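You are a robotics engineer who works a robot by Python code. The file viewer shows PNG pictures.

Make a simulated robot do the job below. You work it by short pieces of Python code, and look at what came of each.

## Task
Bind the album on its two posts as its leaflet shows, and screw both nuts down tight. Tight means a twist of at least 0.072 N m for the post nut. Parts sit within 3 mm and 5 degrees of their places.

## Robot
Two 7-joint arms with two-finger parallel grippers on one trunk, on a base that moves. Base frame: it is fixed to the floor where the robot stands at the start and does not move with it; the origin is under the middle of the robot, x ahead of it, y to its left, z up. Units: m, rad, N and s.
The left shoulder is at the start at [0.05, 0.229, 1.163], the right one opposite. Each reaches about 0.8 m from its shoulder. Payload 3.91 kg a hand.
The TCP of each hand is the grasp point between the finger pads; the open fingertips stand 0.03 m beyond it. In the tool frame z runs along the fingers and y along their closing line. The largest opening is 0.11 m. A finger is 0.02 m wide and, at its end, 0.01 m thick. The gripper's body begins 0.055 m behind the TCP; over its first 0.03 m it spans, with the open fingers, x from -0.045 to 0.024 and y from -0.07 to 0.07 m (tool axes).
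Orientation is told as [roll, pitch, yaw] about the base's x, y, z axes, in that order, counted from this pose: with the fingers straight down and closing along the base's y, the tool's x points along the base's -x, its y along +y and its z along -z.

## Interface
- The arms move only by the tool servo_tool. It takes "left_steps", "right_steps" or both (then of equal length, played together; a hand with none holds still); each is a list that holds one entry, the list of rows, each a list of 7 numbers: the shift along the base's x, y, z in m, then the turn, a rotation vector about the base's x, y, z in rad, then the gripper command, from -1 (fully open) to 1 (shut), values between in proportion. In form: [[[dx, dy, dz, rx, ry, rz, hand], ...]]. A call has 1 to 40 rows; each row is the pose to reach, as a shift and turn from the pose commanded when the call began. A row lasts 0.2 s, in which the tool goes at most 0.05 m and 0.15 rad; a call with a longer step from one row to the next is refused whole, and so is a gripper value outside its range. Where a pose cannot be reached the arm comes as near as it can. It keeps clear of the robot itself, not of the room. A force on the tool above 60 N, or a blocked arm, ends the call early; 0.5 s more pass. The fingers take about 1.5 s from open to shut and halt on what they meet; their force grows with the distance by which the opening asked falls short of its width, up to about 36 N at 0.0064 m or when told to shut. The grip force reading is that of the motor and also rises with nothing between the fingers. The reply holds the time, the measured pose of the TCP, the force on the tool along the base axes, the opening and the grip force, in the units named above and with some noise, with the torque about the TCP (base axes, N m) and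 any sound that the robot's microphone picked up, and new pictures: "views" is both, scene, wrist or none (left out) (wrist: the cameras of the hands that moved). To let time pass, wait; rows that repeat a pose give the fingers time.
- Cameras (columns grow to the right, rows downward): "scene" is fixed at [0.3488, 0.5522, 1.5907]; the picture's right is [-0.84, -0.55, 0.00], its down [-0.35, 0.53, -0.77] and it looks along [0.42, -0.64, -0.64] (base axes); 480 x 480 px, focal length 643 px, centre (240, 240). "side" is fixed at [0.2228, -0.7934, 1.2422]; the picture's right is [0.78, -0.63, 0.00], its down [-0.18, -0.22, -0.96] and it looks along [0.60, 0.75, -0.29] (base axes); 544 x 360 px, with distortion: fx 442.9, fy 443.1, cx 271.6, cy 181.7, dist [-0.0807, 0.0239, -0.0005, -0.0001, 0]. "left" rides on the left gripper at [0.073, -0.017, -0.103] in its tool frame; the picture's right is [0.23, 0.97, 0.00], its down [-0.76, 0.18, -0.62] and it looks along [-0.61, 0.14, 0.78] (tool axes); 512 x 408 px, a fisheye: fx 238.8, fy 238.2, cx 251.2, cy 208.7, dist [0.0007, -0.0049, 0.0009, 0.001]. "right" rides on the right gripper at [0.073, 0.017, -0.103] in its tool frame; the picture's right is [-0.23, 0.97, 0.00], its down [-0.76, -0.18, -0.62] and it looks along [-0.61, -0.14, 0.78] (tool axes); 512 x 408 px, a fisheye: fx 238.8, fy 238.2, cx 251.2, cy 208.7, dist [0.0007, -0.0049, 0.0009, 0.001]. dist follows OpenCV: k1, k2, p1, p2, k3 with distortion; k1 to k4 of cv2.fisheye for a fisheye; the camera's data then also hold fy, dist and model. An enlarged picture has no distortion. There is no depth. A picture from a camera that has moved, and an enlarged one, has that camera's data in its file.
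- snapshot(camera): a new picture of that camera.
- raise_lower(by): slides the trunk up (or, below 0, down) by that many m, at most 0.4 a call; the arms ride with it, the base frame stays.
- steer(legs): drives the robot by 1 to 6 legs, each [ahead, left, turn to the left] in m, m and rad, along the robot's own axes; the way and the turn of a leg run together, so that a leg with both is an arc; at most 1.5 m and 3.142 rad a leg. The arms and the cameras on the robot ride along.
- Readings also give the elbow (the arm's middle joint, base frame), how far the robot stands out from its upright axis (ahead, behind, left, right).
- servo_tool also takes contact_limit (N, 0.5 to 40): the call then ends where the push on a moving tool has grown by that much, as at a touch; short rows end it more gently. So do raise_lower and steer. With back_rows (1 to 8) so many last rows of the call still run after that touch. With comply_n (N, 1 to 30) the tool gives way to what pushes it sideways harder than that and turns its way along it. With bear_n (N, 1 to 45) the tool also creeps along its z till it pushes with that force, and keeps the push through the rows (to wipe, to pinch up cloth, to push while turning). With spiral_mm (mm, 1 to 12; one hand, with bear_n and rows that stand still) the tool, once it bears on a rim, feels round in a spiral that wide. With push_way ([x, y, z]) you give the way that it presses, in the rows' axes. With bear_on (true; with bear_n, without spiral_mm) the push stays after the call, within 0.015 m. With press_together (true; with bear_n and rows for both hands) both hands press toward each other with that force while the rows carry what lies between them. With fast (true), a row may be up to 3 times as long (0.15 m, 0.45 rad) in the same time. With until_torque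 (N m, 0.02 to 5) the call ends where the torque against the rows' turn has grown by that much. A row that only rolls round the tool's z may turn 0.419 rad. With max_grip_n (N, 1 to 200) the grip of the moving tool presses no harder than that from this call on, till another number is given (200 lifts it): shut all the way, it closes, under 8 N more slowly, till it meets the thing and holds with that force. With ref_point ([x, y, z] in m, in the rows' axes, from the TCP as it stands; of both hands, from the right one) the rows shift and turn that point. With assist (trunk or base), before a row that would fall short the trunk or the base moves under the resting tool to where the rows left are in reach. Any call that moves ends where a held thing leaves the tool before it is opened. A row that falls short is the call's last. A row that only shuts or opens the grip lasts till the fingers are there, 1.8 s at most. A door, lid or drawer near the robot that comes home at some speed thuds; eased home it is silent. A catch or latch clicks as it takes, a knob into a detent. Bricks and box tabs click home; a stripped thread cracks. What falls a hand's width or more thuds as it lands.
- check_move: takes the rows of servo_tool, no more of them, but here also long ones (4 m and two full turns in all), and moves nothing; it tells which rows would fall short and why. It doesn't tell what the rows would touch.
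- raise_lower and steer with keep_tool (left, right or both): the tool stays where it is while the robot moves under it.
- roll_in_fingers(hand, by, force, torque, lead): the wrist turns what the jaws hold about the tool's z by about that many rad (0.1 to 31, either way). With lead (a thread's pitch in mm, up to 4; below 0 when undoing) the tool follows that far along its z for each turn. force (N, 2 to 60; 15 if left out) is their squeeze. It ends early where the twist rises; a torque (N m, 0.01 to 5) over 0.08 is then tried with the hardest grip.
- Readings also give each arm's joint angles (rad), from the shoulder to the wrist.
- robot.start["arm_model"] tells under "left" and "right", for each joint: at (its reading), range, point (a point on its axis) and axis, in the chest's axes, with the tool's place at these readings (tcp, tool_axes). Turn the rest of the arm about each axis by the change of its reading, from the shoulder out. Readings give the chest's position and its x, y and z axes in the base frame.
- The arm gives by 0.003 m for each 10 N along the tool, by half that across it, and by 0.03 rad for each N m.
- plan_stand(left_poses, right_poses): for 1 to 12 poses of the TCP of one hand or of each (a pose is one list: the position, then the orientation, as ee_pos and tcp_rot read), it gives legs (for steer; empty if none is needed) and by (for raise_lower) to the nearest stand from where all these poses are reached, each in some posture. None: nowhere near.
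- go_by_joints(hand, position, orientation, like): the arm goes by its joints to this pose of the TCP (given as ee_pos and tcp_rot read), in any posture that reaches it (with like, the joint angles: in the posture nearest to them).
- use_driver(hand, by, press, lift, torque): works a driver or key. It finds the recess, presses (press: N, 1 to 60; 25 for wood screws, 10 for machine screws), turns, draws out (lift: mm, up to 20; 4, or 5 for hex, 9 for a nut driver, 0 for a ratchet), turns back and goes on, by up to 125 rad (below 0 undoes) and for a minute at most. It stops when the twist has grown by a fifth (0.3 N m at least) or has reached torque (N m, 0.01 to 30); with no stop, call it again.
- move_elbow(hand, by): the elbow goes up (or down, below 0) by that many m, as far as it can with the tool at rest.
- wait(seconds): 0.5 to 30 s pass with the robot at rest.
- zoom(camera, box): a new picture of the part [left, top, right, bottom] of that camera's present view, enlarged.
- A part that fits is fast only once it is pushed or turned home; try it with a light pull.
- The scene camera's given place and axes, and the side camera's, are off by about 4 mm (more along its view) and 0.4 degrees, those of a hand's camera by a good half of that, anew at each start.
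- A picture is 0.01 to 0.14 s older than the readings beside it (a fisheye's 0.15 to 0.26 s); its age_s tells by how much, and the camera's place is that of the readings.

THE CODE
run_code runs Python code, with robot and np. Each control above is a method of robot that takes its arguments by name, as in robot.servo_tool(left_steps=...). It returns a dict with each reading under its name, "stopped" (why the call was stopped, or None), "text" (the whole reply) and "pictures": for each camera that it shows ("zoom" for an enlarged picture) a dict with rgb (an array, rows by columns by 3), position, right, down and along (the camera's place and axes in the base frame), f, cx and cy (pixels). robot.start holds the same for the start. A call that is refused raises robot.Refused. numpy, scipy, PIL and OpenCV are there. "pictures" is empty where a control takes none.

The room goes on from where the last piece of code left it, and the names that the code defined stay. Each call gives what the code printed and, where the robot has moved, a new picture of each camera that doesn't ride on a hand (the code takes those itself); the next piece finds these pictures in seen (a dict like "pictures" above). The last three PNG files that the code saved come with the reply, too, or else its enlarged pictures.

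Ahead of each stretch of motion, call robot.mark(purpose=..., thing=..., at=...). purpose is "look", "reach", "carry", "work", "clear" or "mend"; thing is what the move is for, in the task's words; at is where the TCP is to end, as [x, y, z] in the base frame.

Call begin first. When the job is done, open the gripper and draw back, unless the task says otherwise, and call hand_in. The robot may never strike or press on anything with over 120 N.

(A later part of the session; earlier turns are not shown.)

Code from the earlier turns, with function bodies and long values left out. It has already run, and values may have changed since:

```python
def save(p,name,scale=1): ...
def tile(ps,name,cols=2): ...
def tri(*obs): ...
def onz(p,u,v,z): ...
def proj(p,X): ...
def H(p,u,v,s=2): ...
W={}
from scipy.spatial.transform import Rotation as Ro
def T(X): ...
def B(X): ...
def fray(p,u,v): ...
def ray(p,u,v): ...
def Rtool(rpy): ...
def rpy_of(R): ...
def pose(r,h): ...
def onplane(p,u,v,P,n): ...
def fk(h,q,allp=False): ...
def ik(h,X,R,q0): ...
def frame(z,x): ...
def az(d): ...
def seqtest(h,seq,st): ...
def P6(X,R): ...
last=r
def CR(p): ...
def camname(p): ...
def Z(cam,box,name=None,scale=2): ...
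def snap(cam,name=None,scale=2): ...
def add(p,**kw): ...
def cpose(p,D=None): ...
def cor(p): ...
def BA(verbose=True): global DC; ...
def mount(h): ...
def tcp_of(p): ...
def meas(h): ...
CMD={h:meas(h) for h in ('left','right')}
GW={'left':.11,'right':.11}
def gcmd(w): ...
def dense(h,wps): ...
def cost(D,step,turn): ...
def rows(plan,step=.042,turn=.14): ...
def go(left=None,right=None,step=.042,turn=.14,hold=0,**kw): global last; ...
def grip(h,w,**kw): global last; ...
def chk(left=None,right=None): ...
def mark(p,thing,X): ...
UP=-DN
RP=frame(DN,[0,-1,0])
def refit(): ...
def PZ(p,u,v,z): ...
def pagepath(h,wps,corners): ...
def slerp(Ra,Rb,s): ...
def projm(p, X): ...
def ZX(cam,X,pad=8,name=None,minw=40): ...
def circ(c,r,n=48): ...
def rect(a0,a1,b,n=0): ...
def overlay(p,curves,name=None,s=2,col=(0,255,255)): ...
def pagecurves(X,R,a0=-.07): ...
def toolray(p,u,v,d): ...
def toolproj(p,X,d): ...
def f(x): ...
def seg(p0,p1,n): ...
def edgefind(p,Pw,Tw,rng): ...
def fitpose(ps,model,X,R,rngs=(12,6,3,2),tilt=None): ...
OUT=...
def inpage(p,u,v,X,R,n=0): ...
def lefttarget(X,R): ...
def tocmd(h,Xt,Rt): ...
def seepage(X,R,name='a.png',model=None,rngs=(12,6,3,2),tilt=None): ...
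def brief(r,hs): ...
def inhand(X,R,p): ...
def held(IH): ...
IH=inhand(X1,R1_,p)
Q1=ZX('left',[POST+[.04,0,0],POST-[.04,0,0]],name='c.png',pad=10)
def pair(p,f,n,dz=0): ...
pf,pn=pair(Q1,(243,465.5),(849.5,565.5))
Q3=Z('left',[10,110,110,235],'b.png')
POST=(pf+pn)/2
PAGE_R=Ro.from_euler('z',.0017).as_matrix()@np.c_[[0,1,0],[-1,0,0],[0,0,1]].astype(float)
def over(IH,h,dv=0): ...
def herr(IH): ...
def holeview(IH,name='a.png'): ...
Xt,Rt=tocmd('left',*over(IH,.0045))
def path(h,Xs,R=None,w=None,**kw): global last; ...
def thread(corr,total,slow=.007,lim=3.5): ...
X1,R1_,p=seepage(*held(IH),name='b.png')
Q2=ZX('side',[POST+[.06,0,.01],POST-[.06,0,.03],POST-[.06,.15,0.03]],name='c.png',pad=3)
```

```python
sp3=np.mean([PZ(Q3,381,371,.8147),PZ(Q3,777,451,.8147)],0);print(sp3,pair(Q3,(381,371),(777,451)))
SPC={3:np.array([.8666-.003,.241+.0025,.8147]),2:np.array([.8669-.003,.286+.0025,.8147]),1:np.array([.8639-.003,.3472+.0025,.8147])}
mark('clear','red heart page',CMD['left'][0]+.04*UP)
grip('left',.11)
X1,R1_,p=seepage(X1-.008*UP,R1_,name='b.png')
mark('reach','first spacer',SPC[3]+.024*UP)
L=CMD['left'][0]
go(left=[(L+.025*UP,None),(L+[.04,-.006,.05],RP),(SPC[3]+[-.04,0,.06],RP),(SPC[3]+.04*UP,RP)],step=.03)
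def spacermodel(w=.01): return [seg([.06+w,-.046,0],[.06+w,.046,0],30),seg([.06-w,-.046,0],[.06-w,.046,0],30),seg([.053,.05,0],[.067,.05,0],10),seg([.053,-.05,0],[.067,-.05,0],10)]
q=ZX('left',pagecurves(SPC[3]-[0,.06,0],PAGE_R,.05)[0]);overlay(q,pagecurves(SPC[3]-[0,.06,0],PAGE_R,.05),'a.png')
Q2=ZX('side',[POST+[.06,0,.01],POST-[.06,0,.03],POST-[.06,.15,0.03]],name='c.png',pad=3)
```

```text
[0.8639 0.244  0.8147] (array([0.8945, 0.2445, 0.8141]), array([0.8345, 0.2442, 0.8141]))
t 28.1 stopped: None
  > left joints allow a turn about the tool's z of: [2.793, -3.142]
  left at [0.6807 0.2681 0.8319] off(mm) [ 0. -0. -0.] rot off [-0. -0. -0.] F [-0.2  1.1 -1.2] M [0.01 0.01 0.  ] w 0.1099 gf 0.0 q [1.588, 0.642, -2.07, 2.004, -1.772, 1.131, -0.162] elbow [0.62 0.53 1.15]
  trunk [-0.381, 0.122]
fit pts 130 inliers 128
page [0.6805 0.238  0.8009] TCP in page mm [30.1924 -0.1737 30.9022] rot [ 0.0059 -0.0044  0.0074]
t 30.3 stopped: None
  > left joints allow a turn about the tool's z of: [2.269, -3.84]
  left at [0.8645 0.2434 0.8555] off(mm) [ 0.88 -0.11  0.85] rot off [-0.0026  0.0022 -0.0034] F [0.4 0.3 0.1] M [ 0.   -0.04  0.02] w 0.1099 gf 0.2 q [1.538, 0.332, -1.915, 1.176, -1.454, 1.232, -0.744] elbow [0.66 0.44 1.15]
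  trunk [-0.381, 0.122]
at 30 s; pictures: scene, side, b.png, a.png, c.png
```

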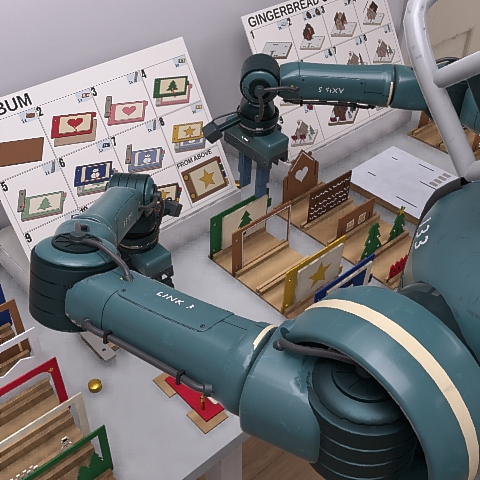

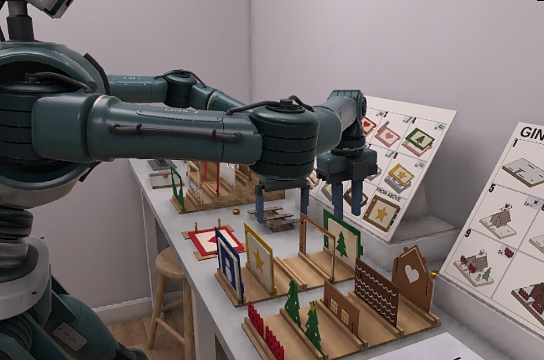

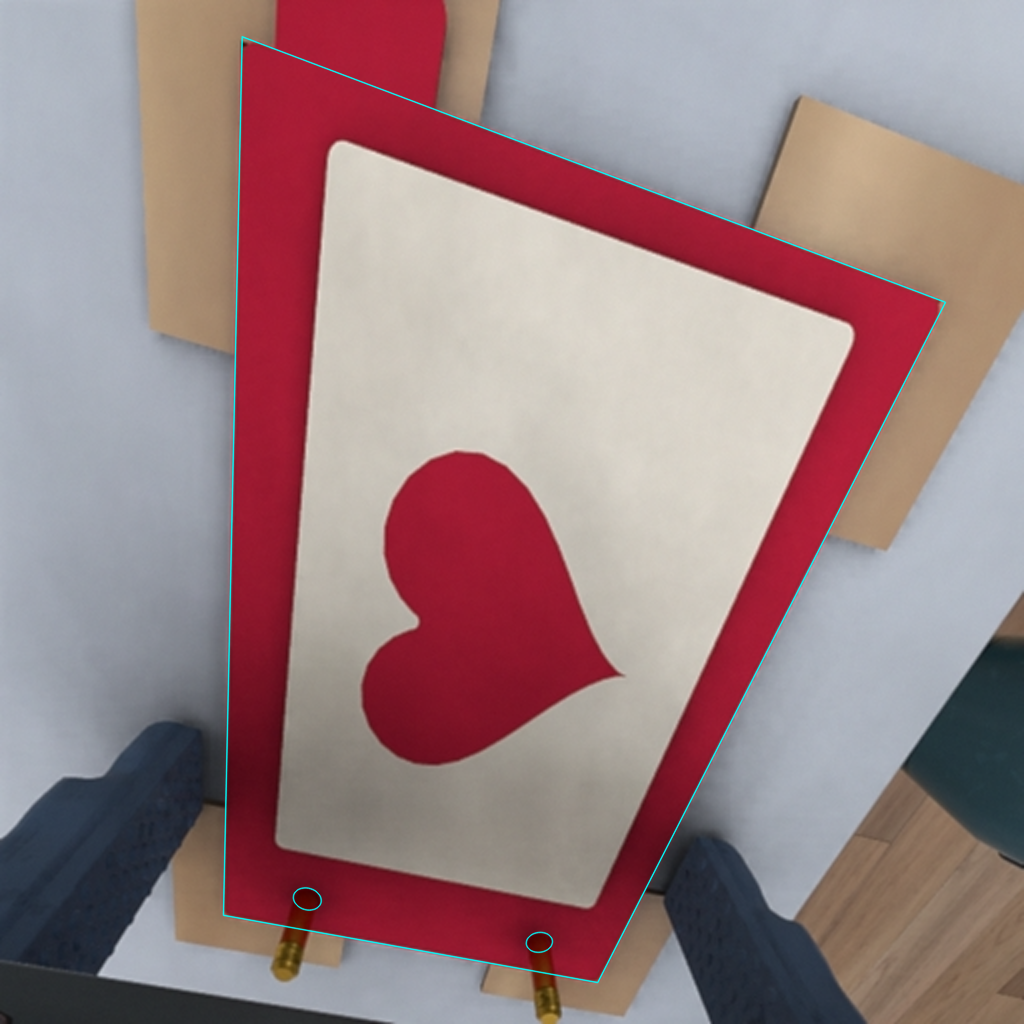

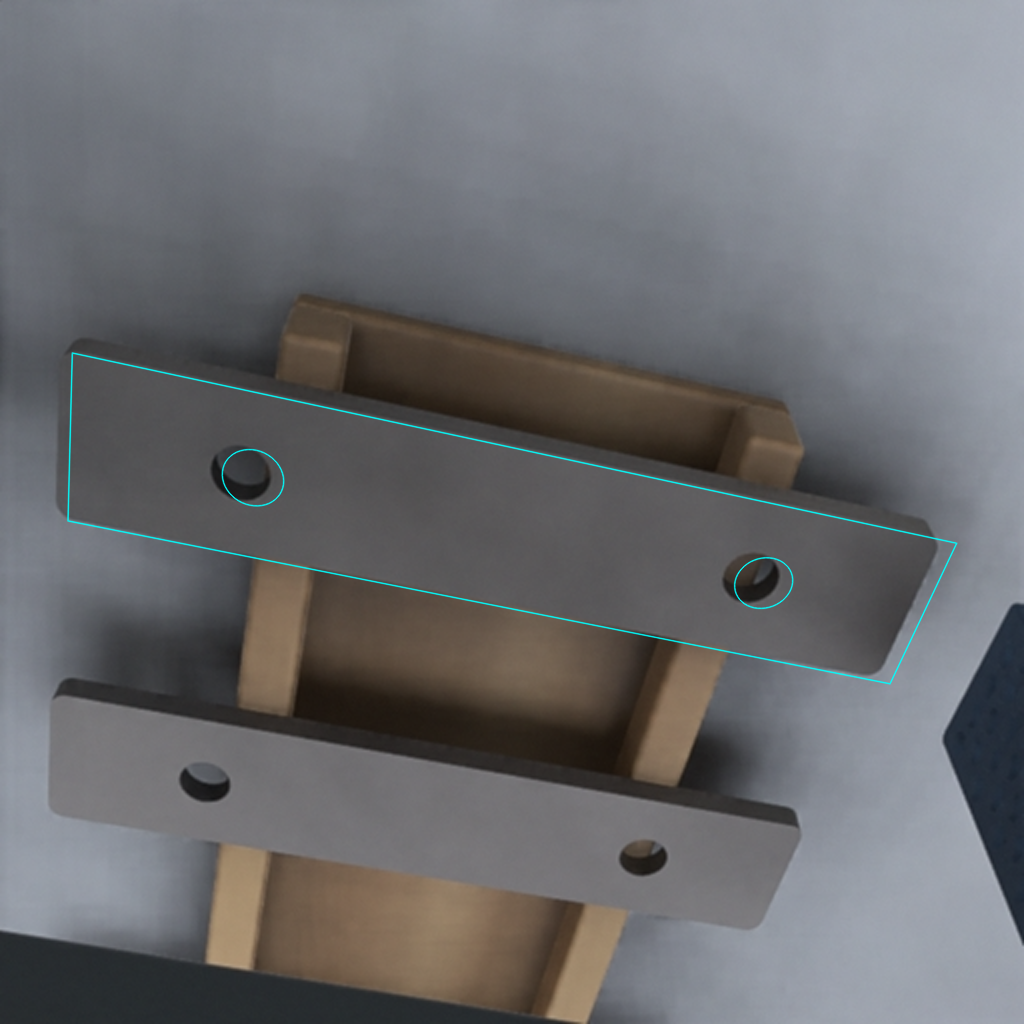

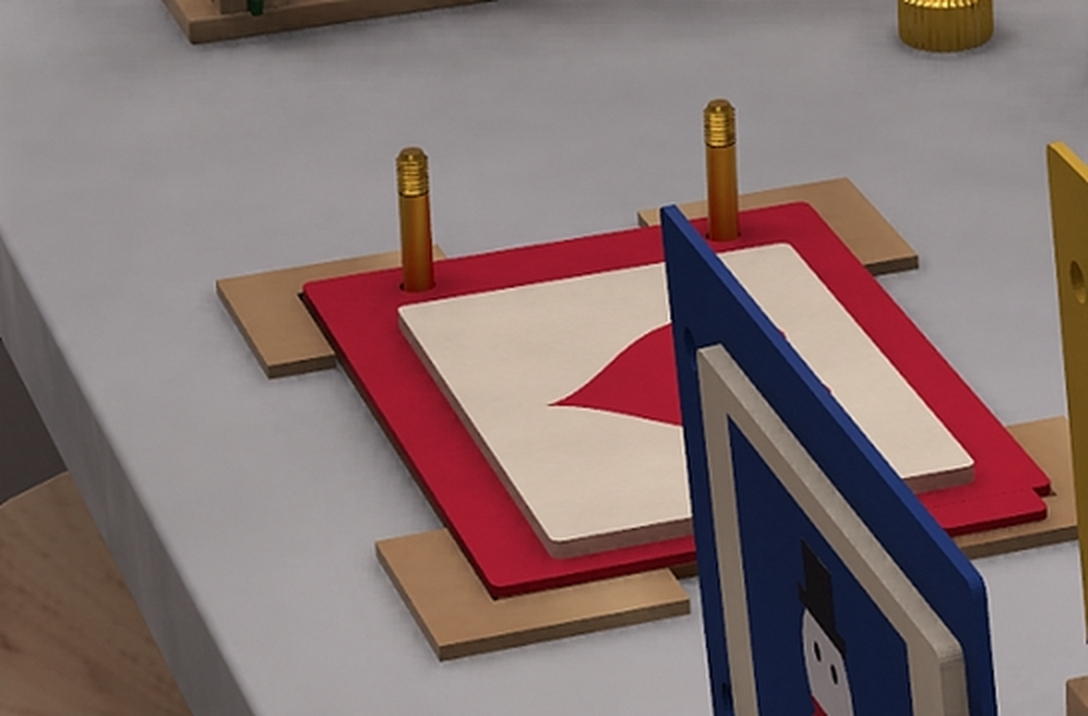

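```python
def pose_from_holes(f,n,nrm=UP):
    b=(n-f)/np.linalg.norm(n-f);a=np.cross(b,nrm);a/=np.linalg.norm(a);R=np.c_[a,b,np.cross(a,b)]
    return (f+n)/2-.06*a,R
f_,n_=pair(q,(240.5,473),(751,578));print(f_,n_)
f2,n2=pair(q,(205,781.5),(643.5,857.5));print(f2,n2)
SPC[3]=(f_+n_)/2;SPC[2]=(f2+n2)/2;SPC[1]=SPC[2]+[-.003,.0612,0]
Xt,Rt=tocmd('left',SPC[3]+.024*UP,RP)
go(left=[(Xt,Rt)],step=.01)
grip('left',0,max_grip_n=22)
q=ZX('left',pagecurves(SPC[3]-[0,.06,0],PAGE_R,.05)[0],name='a.png',pad=2)
```

```text
[0.895  0.2436 0.8141] [0.835  0.2434 0.8141]
[0.8952 0.2886 0.814 ] [0.8352 0.2885 0.814 ]
t 31.1 stopped: None
  > left joints allow a turn about the tool's z of: [2.269, -3.84]
  left at [0.8652 0.2445 0.8385] off(mm) [1.1  0.89 1.24] rot off [-0.0034  0.0038 -0.0038] F [-0.4 -0.8  0.8] M [-0.01  0.02  0.03] w 0.1099 gf 0.1 q [1.504, 0.318, -1.923, 1.148, -1.47, 1.206, -0.752] elbow [0.66 0.44 1.14]
  trunk [-0.381, 0.122]
t 32.1 stopped: None
  > left joints allow a turn about the tool's z of: [2.269, -3.84]
  left at [0.8649 0.2445 0.8382] off(mm) [0.78 0.92 0.95] rot off [-0.0033  0.0039 -0.0038] F [ 0.2 -0.9 -0.3] M [-0.    0.01  0.  ] w 0.0995 gf 20.4 q [1.504, 0.319, -1.923, 1.15, -1.47, 1.204, -0.75] elbow [0.66 0.44 1.14]
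  trunk [-0.381, 0.122]
at 32 s; pictures: scene, side, a.png
```

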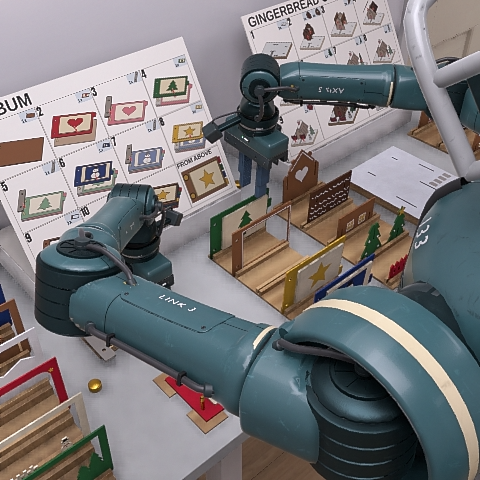

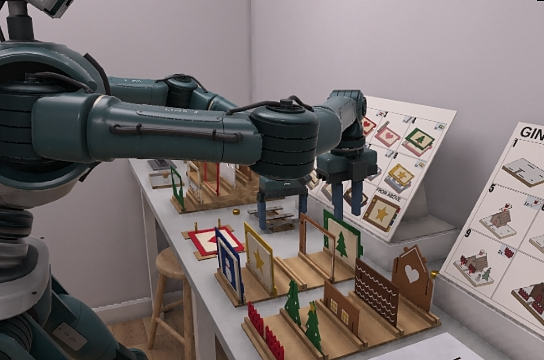

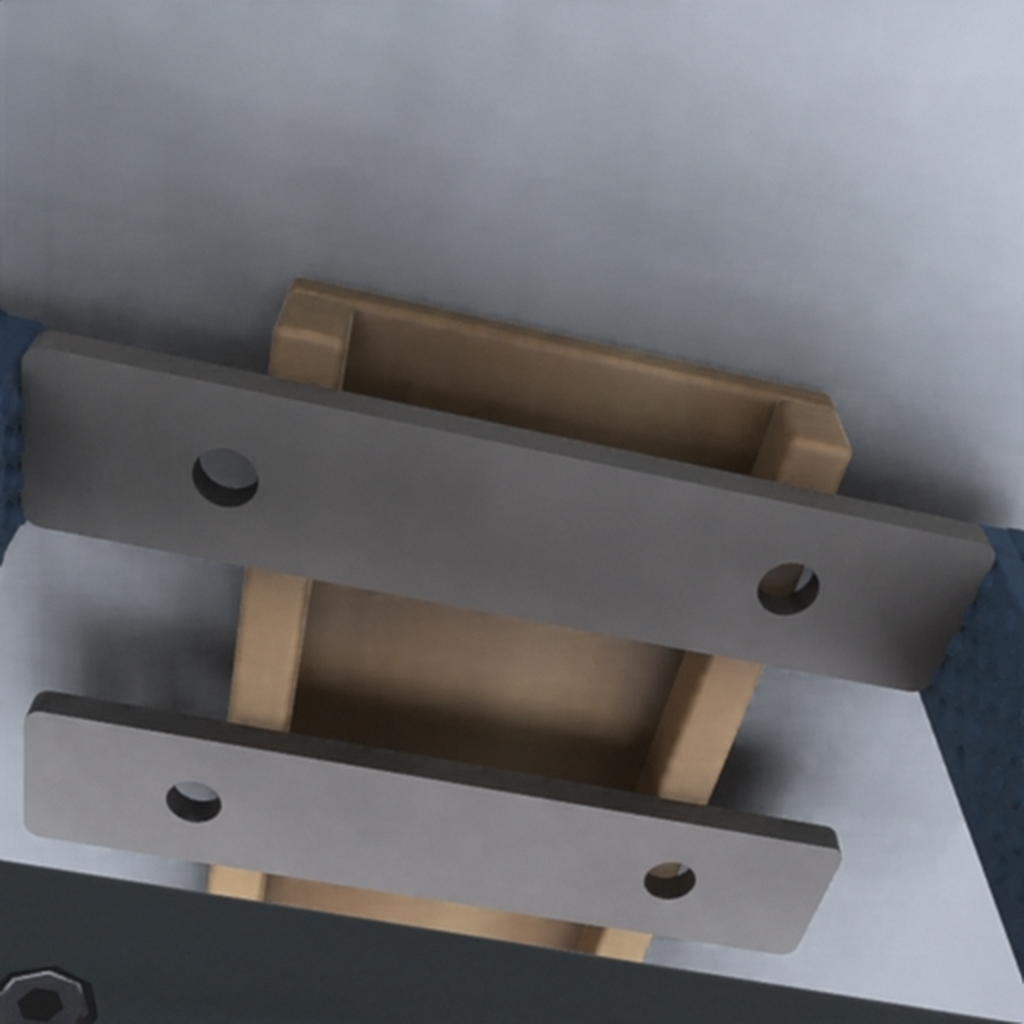

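```python
f_,n_=pair(q,(225.5,477.5),(788.5,588.5));print(f_,n_)
IH=inhand(*pose_from_holes(f_,n_),q)
POST=np.array([.6815,.2982,.8285])
Xt,Rt=over(IH,.006)
mark('carry','first spacer',Xt-.025*UP)
L=CMD['left'][0]
go(left=[(L+[-.002,0,.015],None),(L+[-.05,.012,.04],Rt),(Xt+[.02,-.004,.018],Rt),(Xt+[0,0,.006],Rt),(Xt,Rt)],step=.025)
herr(IH);hv=holeview(IH)
```

```text
[0.8947 0.2441 0.815 ] [0.8347 0.2437 0.815 ]
t 34.6 stopped: None
  > left joints allow a turn about the tool's z of: [2.618, -3.316]
  left at [0.6825 0.2999 0.8592] off(mm) [0.77 1.06 1.47] rot off [-0.0005  0.0012  0.0028] F [ 1.2 -0.1 -0.2] M [-0.02 -0.01  0.02] w 0.0995 gf 19.7 q [1.651, 0.771, -2.053, 2.07, -1.728, 1.171, -0.258] elbow [0.6  0.56 1.17]
  trunk [-0.381, 0.122]
holes minus post tops mm [0.75 1.13 7.43] [0.75 0.96 7.5 ] normal [0.0012 0.0005 1.    ]
at 35 s; pictures: scene, side, a.png
```

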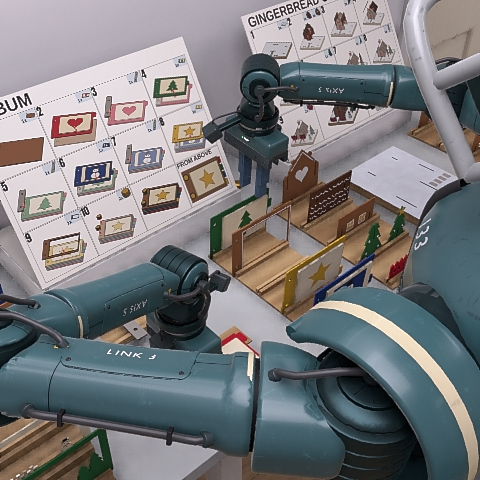

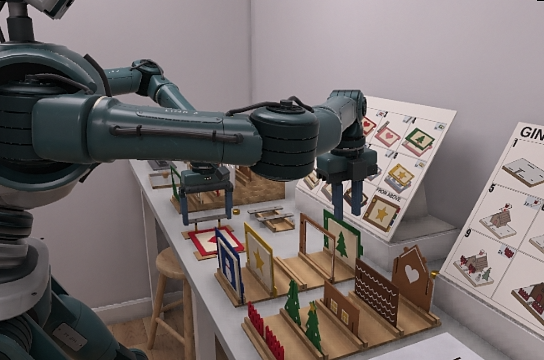

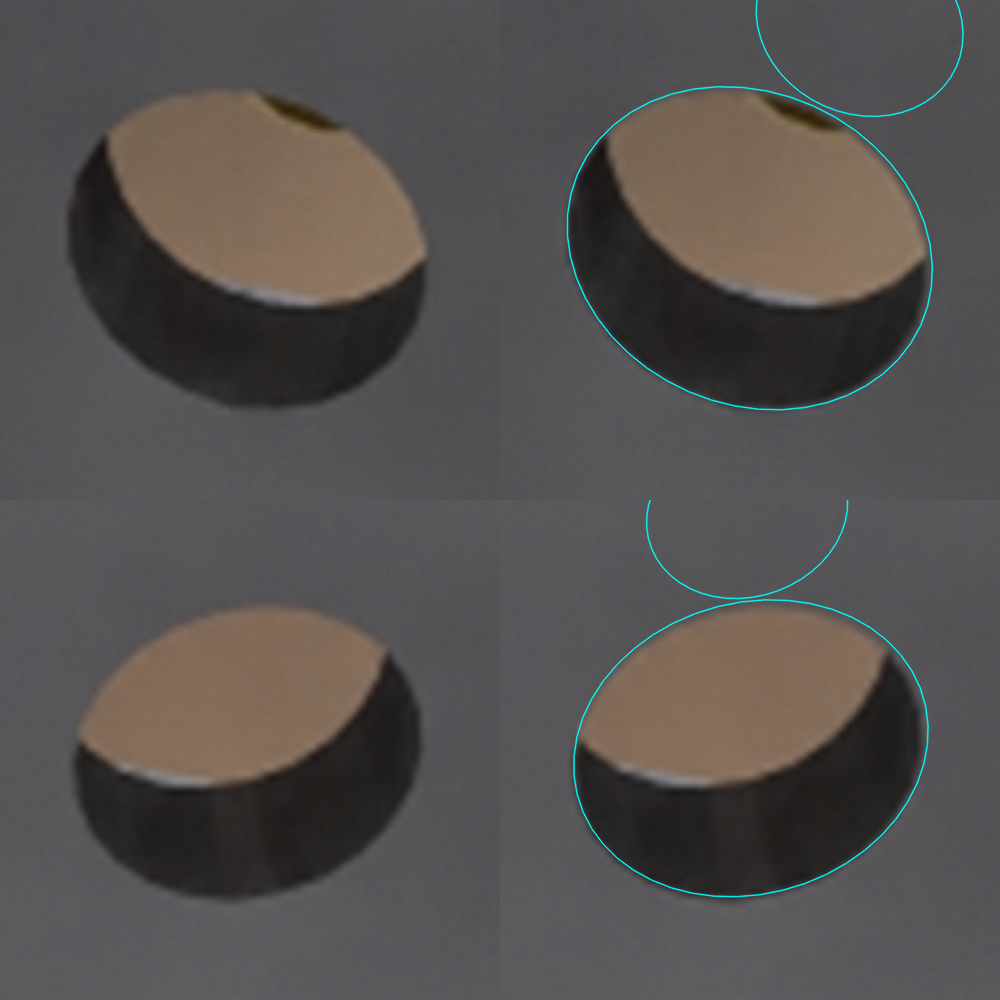

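```python
def seebelow(ztop,name='a.png'):
    p=Z('left',[145,0,375,240]);X=POST*[1,1,0]+[0,-.06,ztop]
    BL=[seg([-.06,.0382,.003],[.04,.0382,.003],30),seg([-.06,-.0382,.003],[.04,-.0382,.003],30),seg([.044,-.034,.003],[.044,.034,.003],30)]
    X,R=fitpose([p],[OUT[0],OUT[1],OUT[3]]+BL,X,PAGE_R,(10,5,3,2))
    c=X+R@[.06,0,POST[2]-ztop];print('post tops from page',c,(c-POST)*1e3,R[:,0],R[:,2])
    overlay(p,pagecurves(X,R)+[circ(POST*[1,1,0]+[s*.03,0,ztop],.003) for s in(-1,1)],name)
    return c
c=seebelow(.8009)
q=ZX('left',[POST+[.036,0,0],POST+[-.036,0,0],POST+[0,-.01,-.03]],pad=2)
overlay(q,[circ(POST*[1,1,0]+[s*.03,0,.8009],.003) for s in(-1,1)],'b.png')
```

```text
fit pts 164 inliers 154
post tops from page [0.6816 0.299  0.8288] [0.1231 0.8386 0.3046] [-0.0003  1.     -0.0013] [-0.0005  0.0013  1.    ]
at 35 s; pictures: a.png, b.png
```

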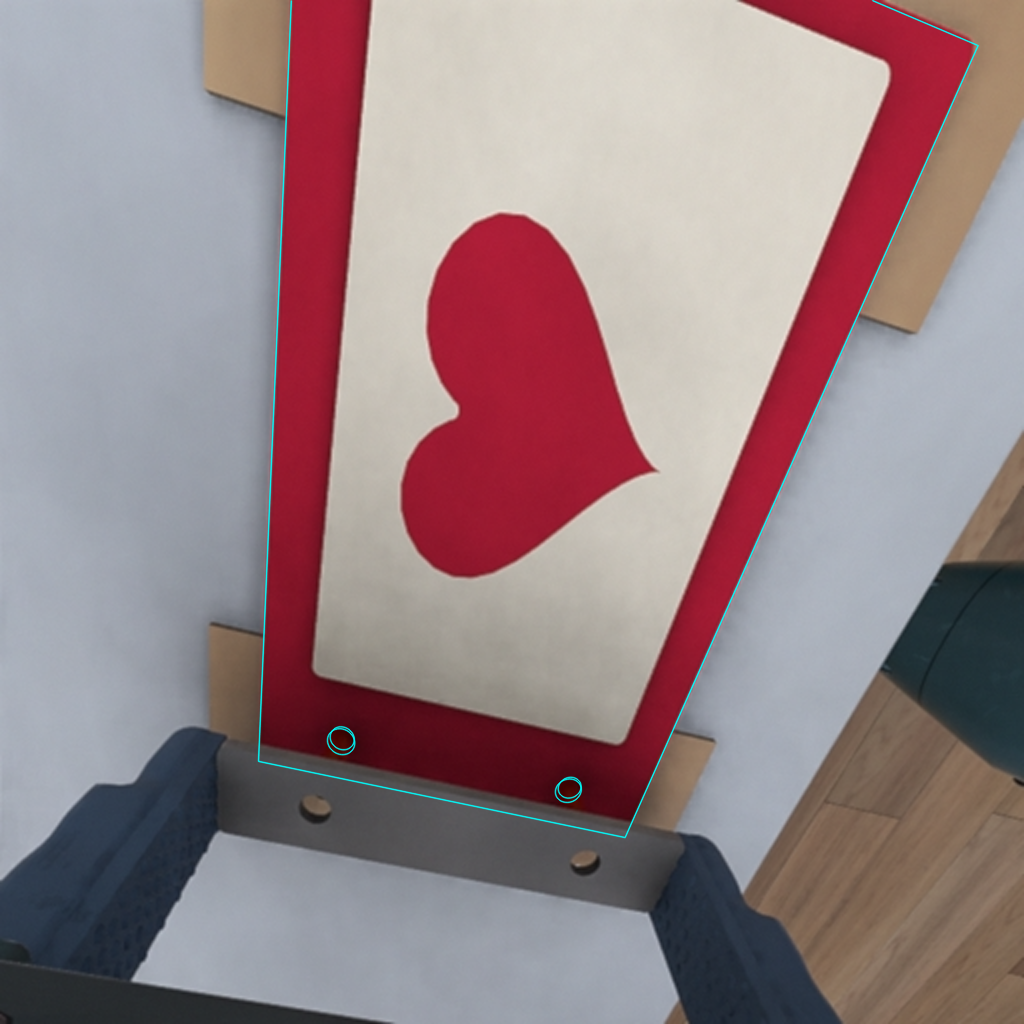

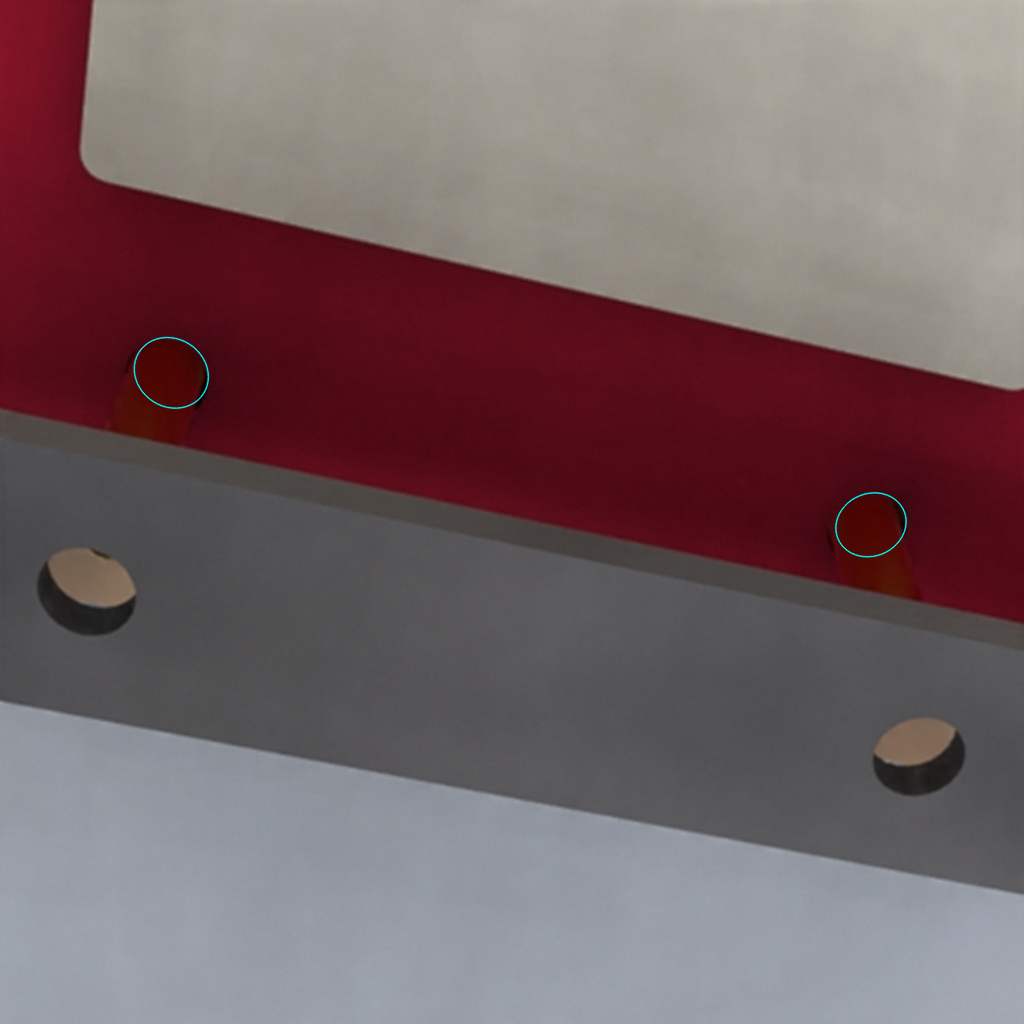

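```python
thread([-.0002,-.0004],.0265,slow=.008,lim=5)
herr(IH)
def sideview(name='c.png'): return ZX('side',[POST+[.06,0,.01],POST-[.06,0,.03],POST-[.06,.15,0.03]],name=name,pad=3)
Z('left',[150,110,345,245],'a.png');sideview()
```

```text
t 37.2 stopped: stopped in row 10 (left hand): the force on the tool changed by as much as was asked; the commanded pose now lies on the row's line, as far along as the tool got
  > left joints allow a turn about the tool's z of: [2.618, -3.316]
  > stopped in row 10 (left hand): the force on the tool changed by as much as was asked; the commanded pose now lies on the row's line, as far along as the tool got
  left at [0.683  0.2986 0.8491] off(mm) [ 1.5   0.19 17.91] rot off [-0.0012  0.001   0.0044] F [-0.6 -0.6  1.4] M [ 0.01  0.04 -0.01] w 0.0995 gf 20.4 q [1.627, 0.761, -2.059, 2.054, -1.751, 1.155, -0.253] elbow [0.6  0.56 1.16]
  trunk [-0.38, 0.123]
holes minus post tops mm [ 1.28 -0.11 -2.62] [ 1.28 -0.37 -2.56] normal [0.001  0.0012 1.    ]
at 37 s; pictures: scene, side, a.png, c.png
```

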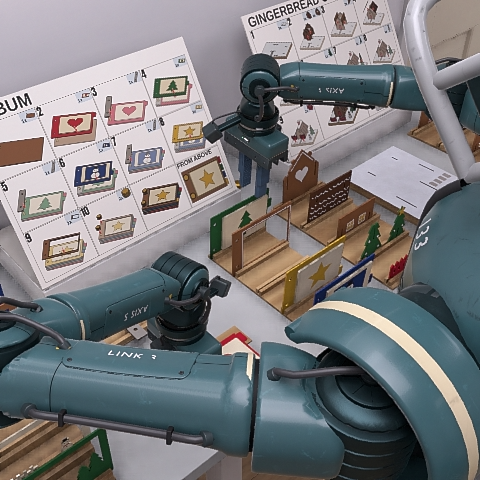

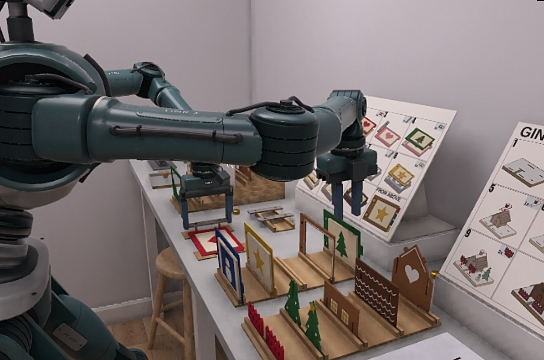

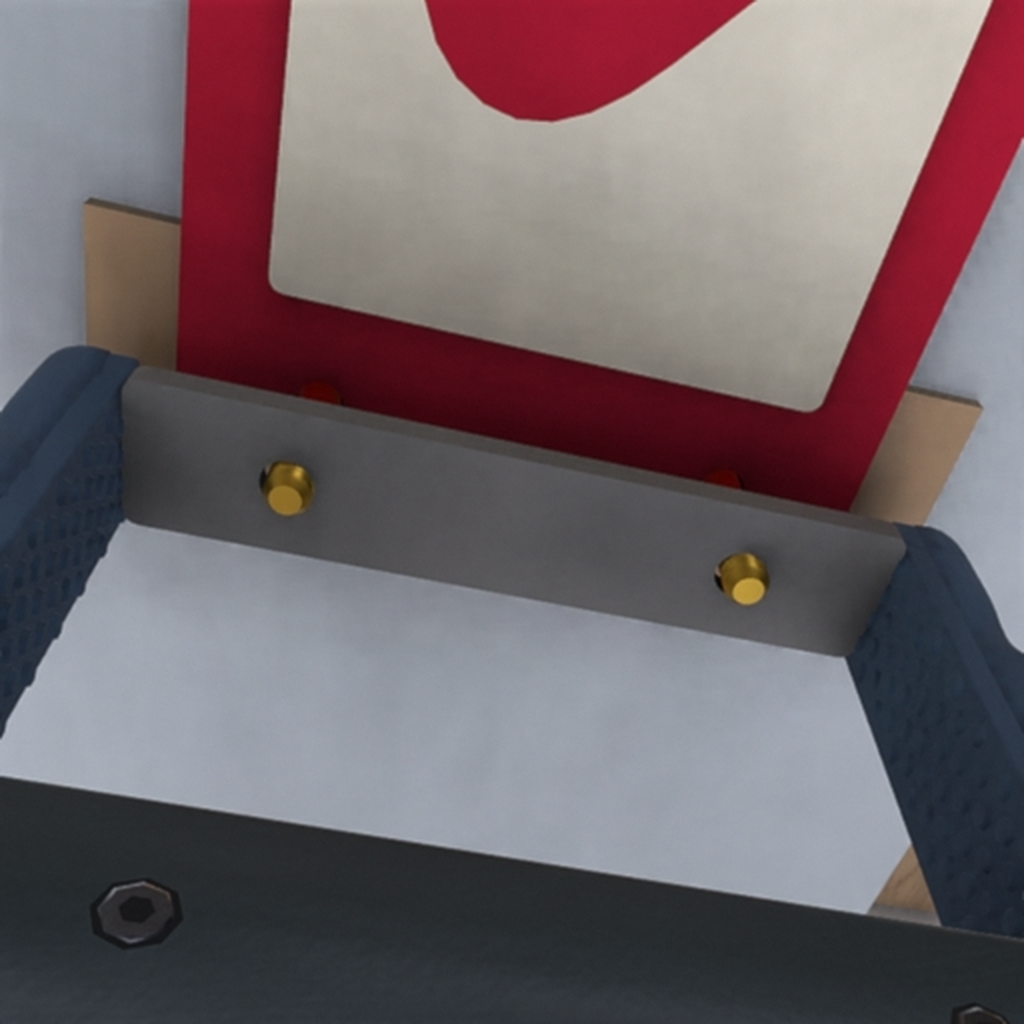

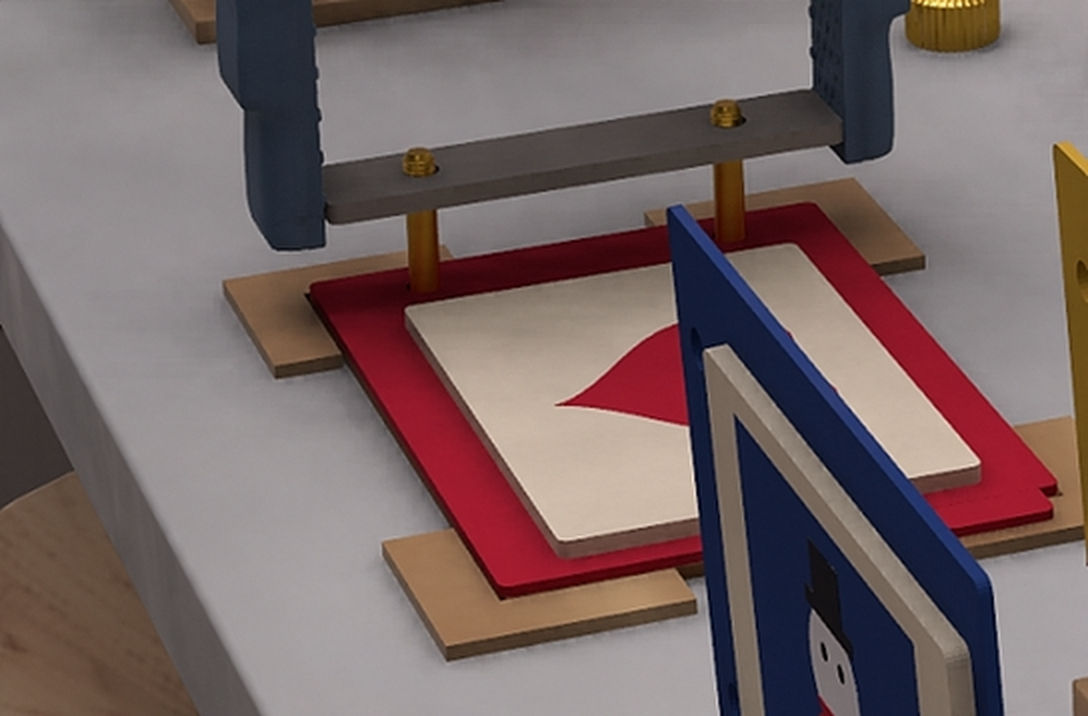

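```python
X0=CMD['left'][0]+[-.0005,.0002,0]
path('left',[X0-z*UP for z in (.002,.005,.008,.011,.014,.016)],contact_limit=10)
herr(IH)
sideview()
```

```text
t 38.3 stopped: stopped in row 3 (left hand): the force on the tool changed by as much as was asked; the commanded pose now lies on the row's line, as far along as the tool got
  > left joints allow a turn about the tool's z of: [2.793, -3.316]
  > stopped in row 3 (left hand): the force on the tool changed by as much as was asked; the commanded pose now lies on the row's line, as far along as the tool got
  left at [0.6826 0.299  0.8466] off(mm) [ 0.13  0.16 13.49] rot off [-0.001  -0.0018 -0.0012] F [0. 0. 0.] M [ 0.02 -0.01  0.02] w 0.0995 gf 20.5 q [1.623, 0.763, -2.058, 2.058, -1.756, 1.155, -0.251] elbow [0.6  0.56 1.16]
  trunk [-0.38, 0.123]
holes minus post tops mm [ 0.95  0.19 -5.07] [ 0.95  0.   -5.11] normal [-0.0008  0.0022  1.    ]
at 38 s; pictures: scene, side, c.png
```

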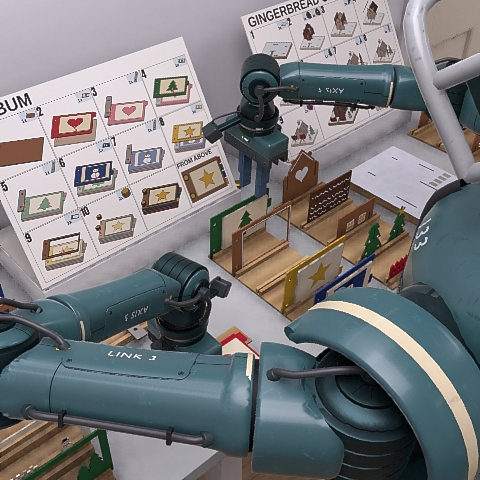

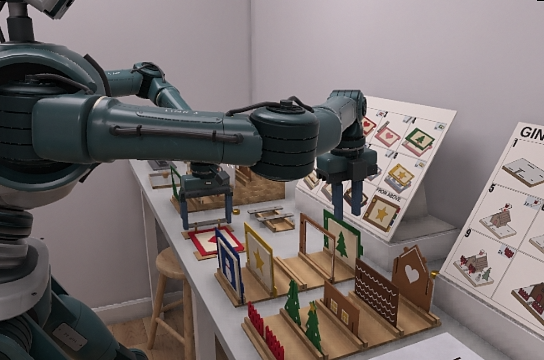

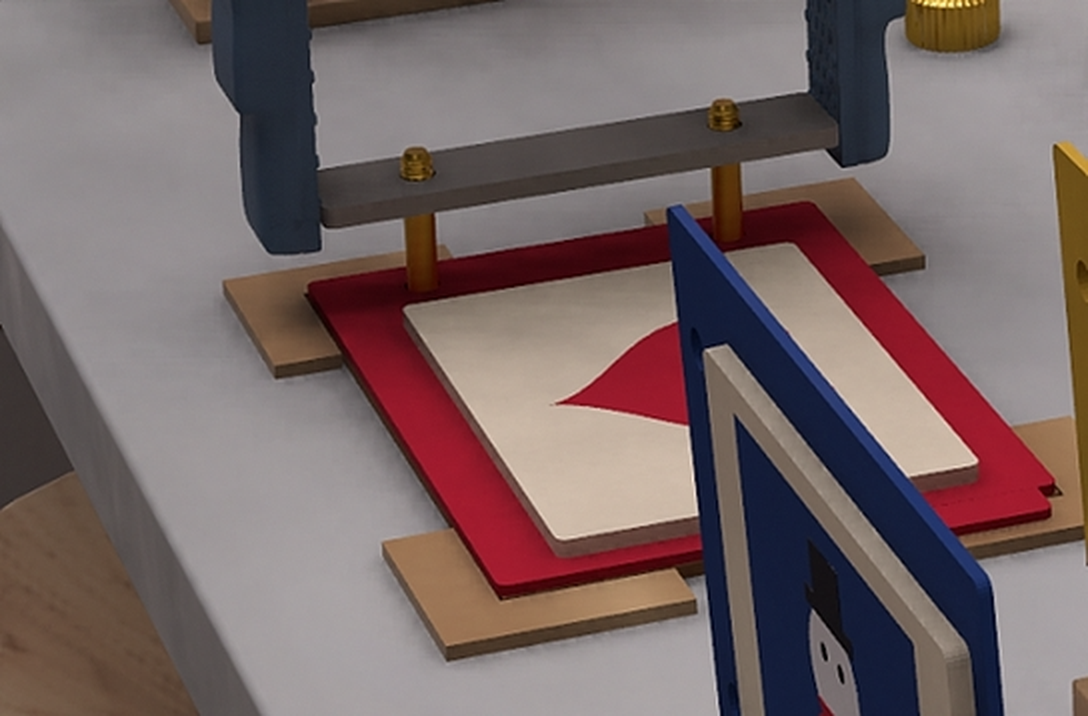

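```python
hv=holeview(IH)
q=Z('left',[150,110,345,245],'b.png');print(last['text'])
```

```text
time: 38.3
left_ee_pos: [0.7364, 0.112, 0.8483]
left_tcp_rot: [0.002, 0.001, 1.308]
left_ft_force: [0.0, 0.0, 0.0]
left_wrist_torque: [0.02, -0.02, 0.02]
left_grip_width: 0.0995
left_grip_force: 20.5
left_joint angles: [1.623, 0.763, -2.058, 2.058, -1.756, 1.155, -0.251]
left_elbow: [0.7201, 0.3863, 1.1633]
right_ee_pos: [0.8507, -0.2429, 0.9507]
right_tcp_rot: [0.065, 0.001, -1.832]
right_ft_force: [0.5, -0.1, -1.0]
right_wrist_torque: [-0.03, 0.01, -0.01]
right_grip_width: 0.03
right_grip_force: 0.1
right_joint angles: [1.466, 0.44, -1.45, 1.243, -1.73, 1.566, -0.775]
right_elbow: [0.5725, -0.3781, 1.1304]
left joints allow a turn about the tool's z of: [2.793, -3.316]
trunk travel left (down, up): [-0.38, 0.123]
robot x, y, heading: [0.3309, 0.0428, -0.255]
stands out: [0.627, 0.295, 0.5, 0.41]
chest position: [0.3336, 0.042, 1.16]
chest axes: [[0.9666, -0.2562, -0.0001], [0.2562, 0.9666, -0.0001], [0.0001, 0.0, 1.0]]
stopped in row 3 (left hand): the force on the tool changed by as much as was asked; the commanded pose now lies on the row's line, as far along as the tool got
at 38 s; pictures: a.png, b.png
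```

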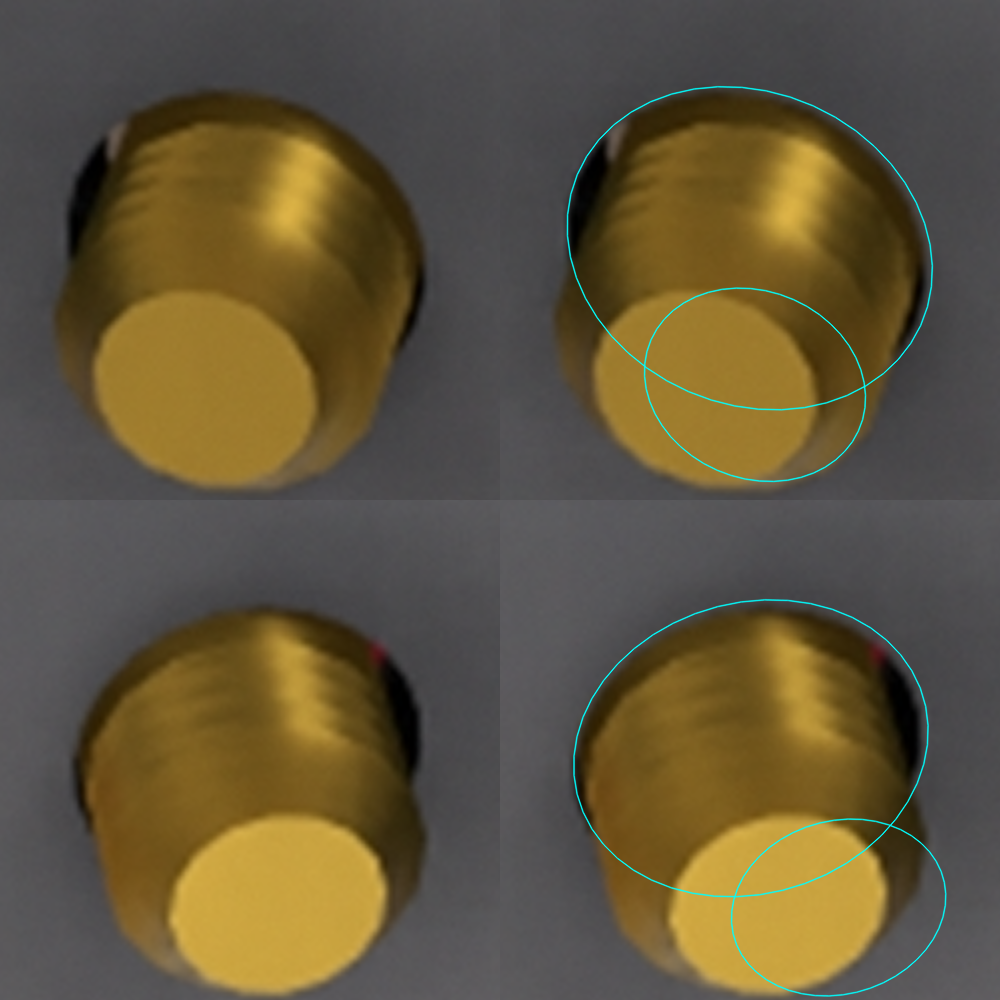

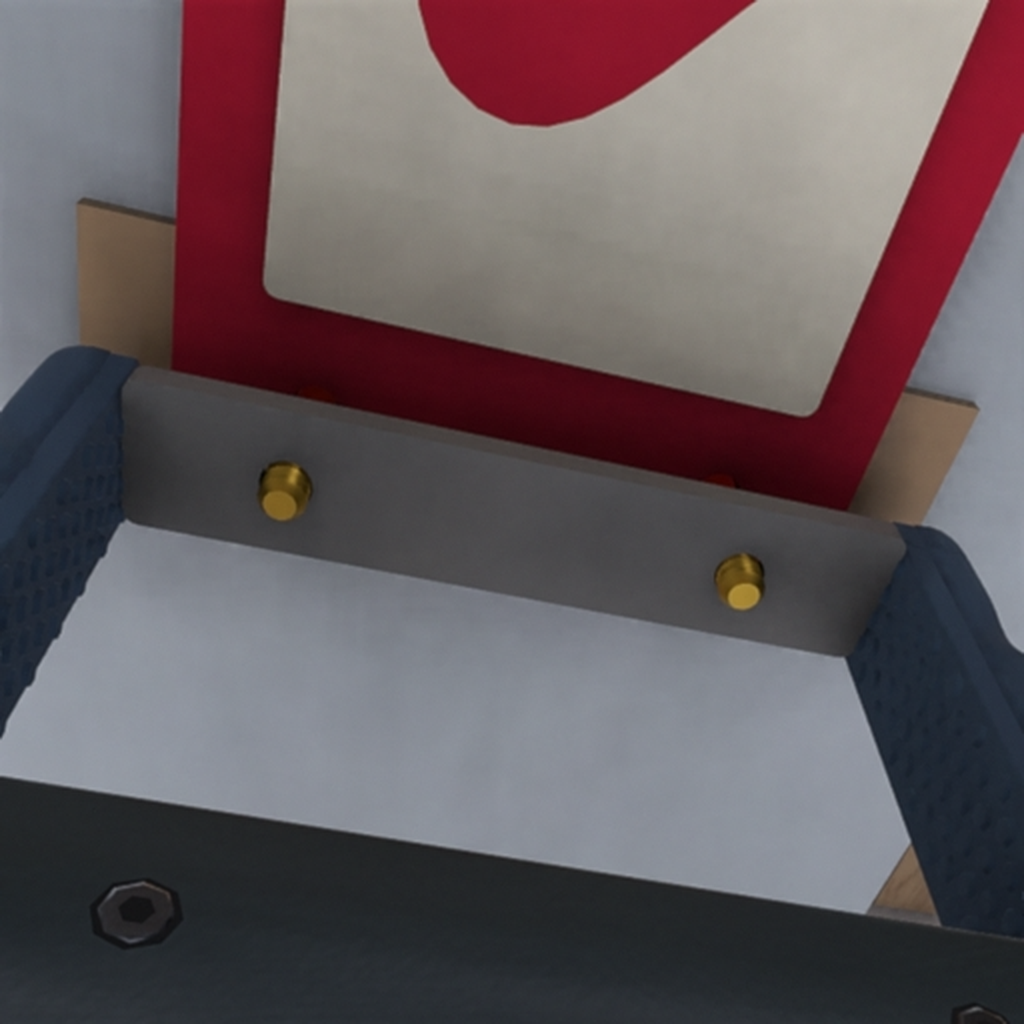

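```python
mark('clear','first spacer',CMD['left'][0]+.03*UP)
grip('left',.11)
q=Z('left',[150,110,345,245],'b.png');sideview()
snap('right','a.png')
```

```text
t 38.9 stopped: None
  > left joints allow a turn about the tool's z of: [2.793, -3.316]
  left at [0.6827 0.299  0.8466] off(mm) [0.08 0.04 0.01] rot off [0.0001 0.0002 0.    ] F [-0.2  0.1 -0.7] M [ 0.01 -0.03  0.03] w 0.11 gf 0.1 q [1.623, 0.763, -2.058, 2.056, -1.756, 1.155, -0.251] elbow [0.6  0.56 1.16]
  trunk [-0.38, 0.123]
at 39 s; pictures: scene, side, b.png, c.png, a.png
```

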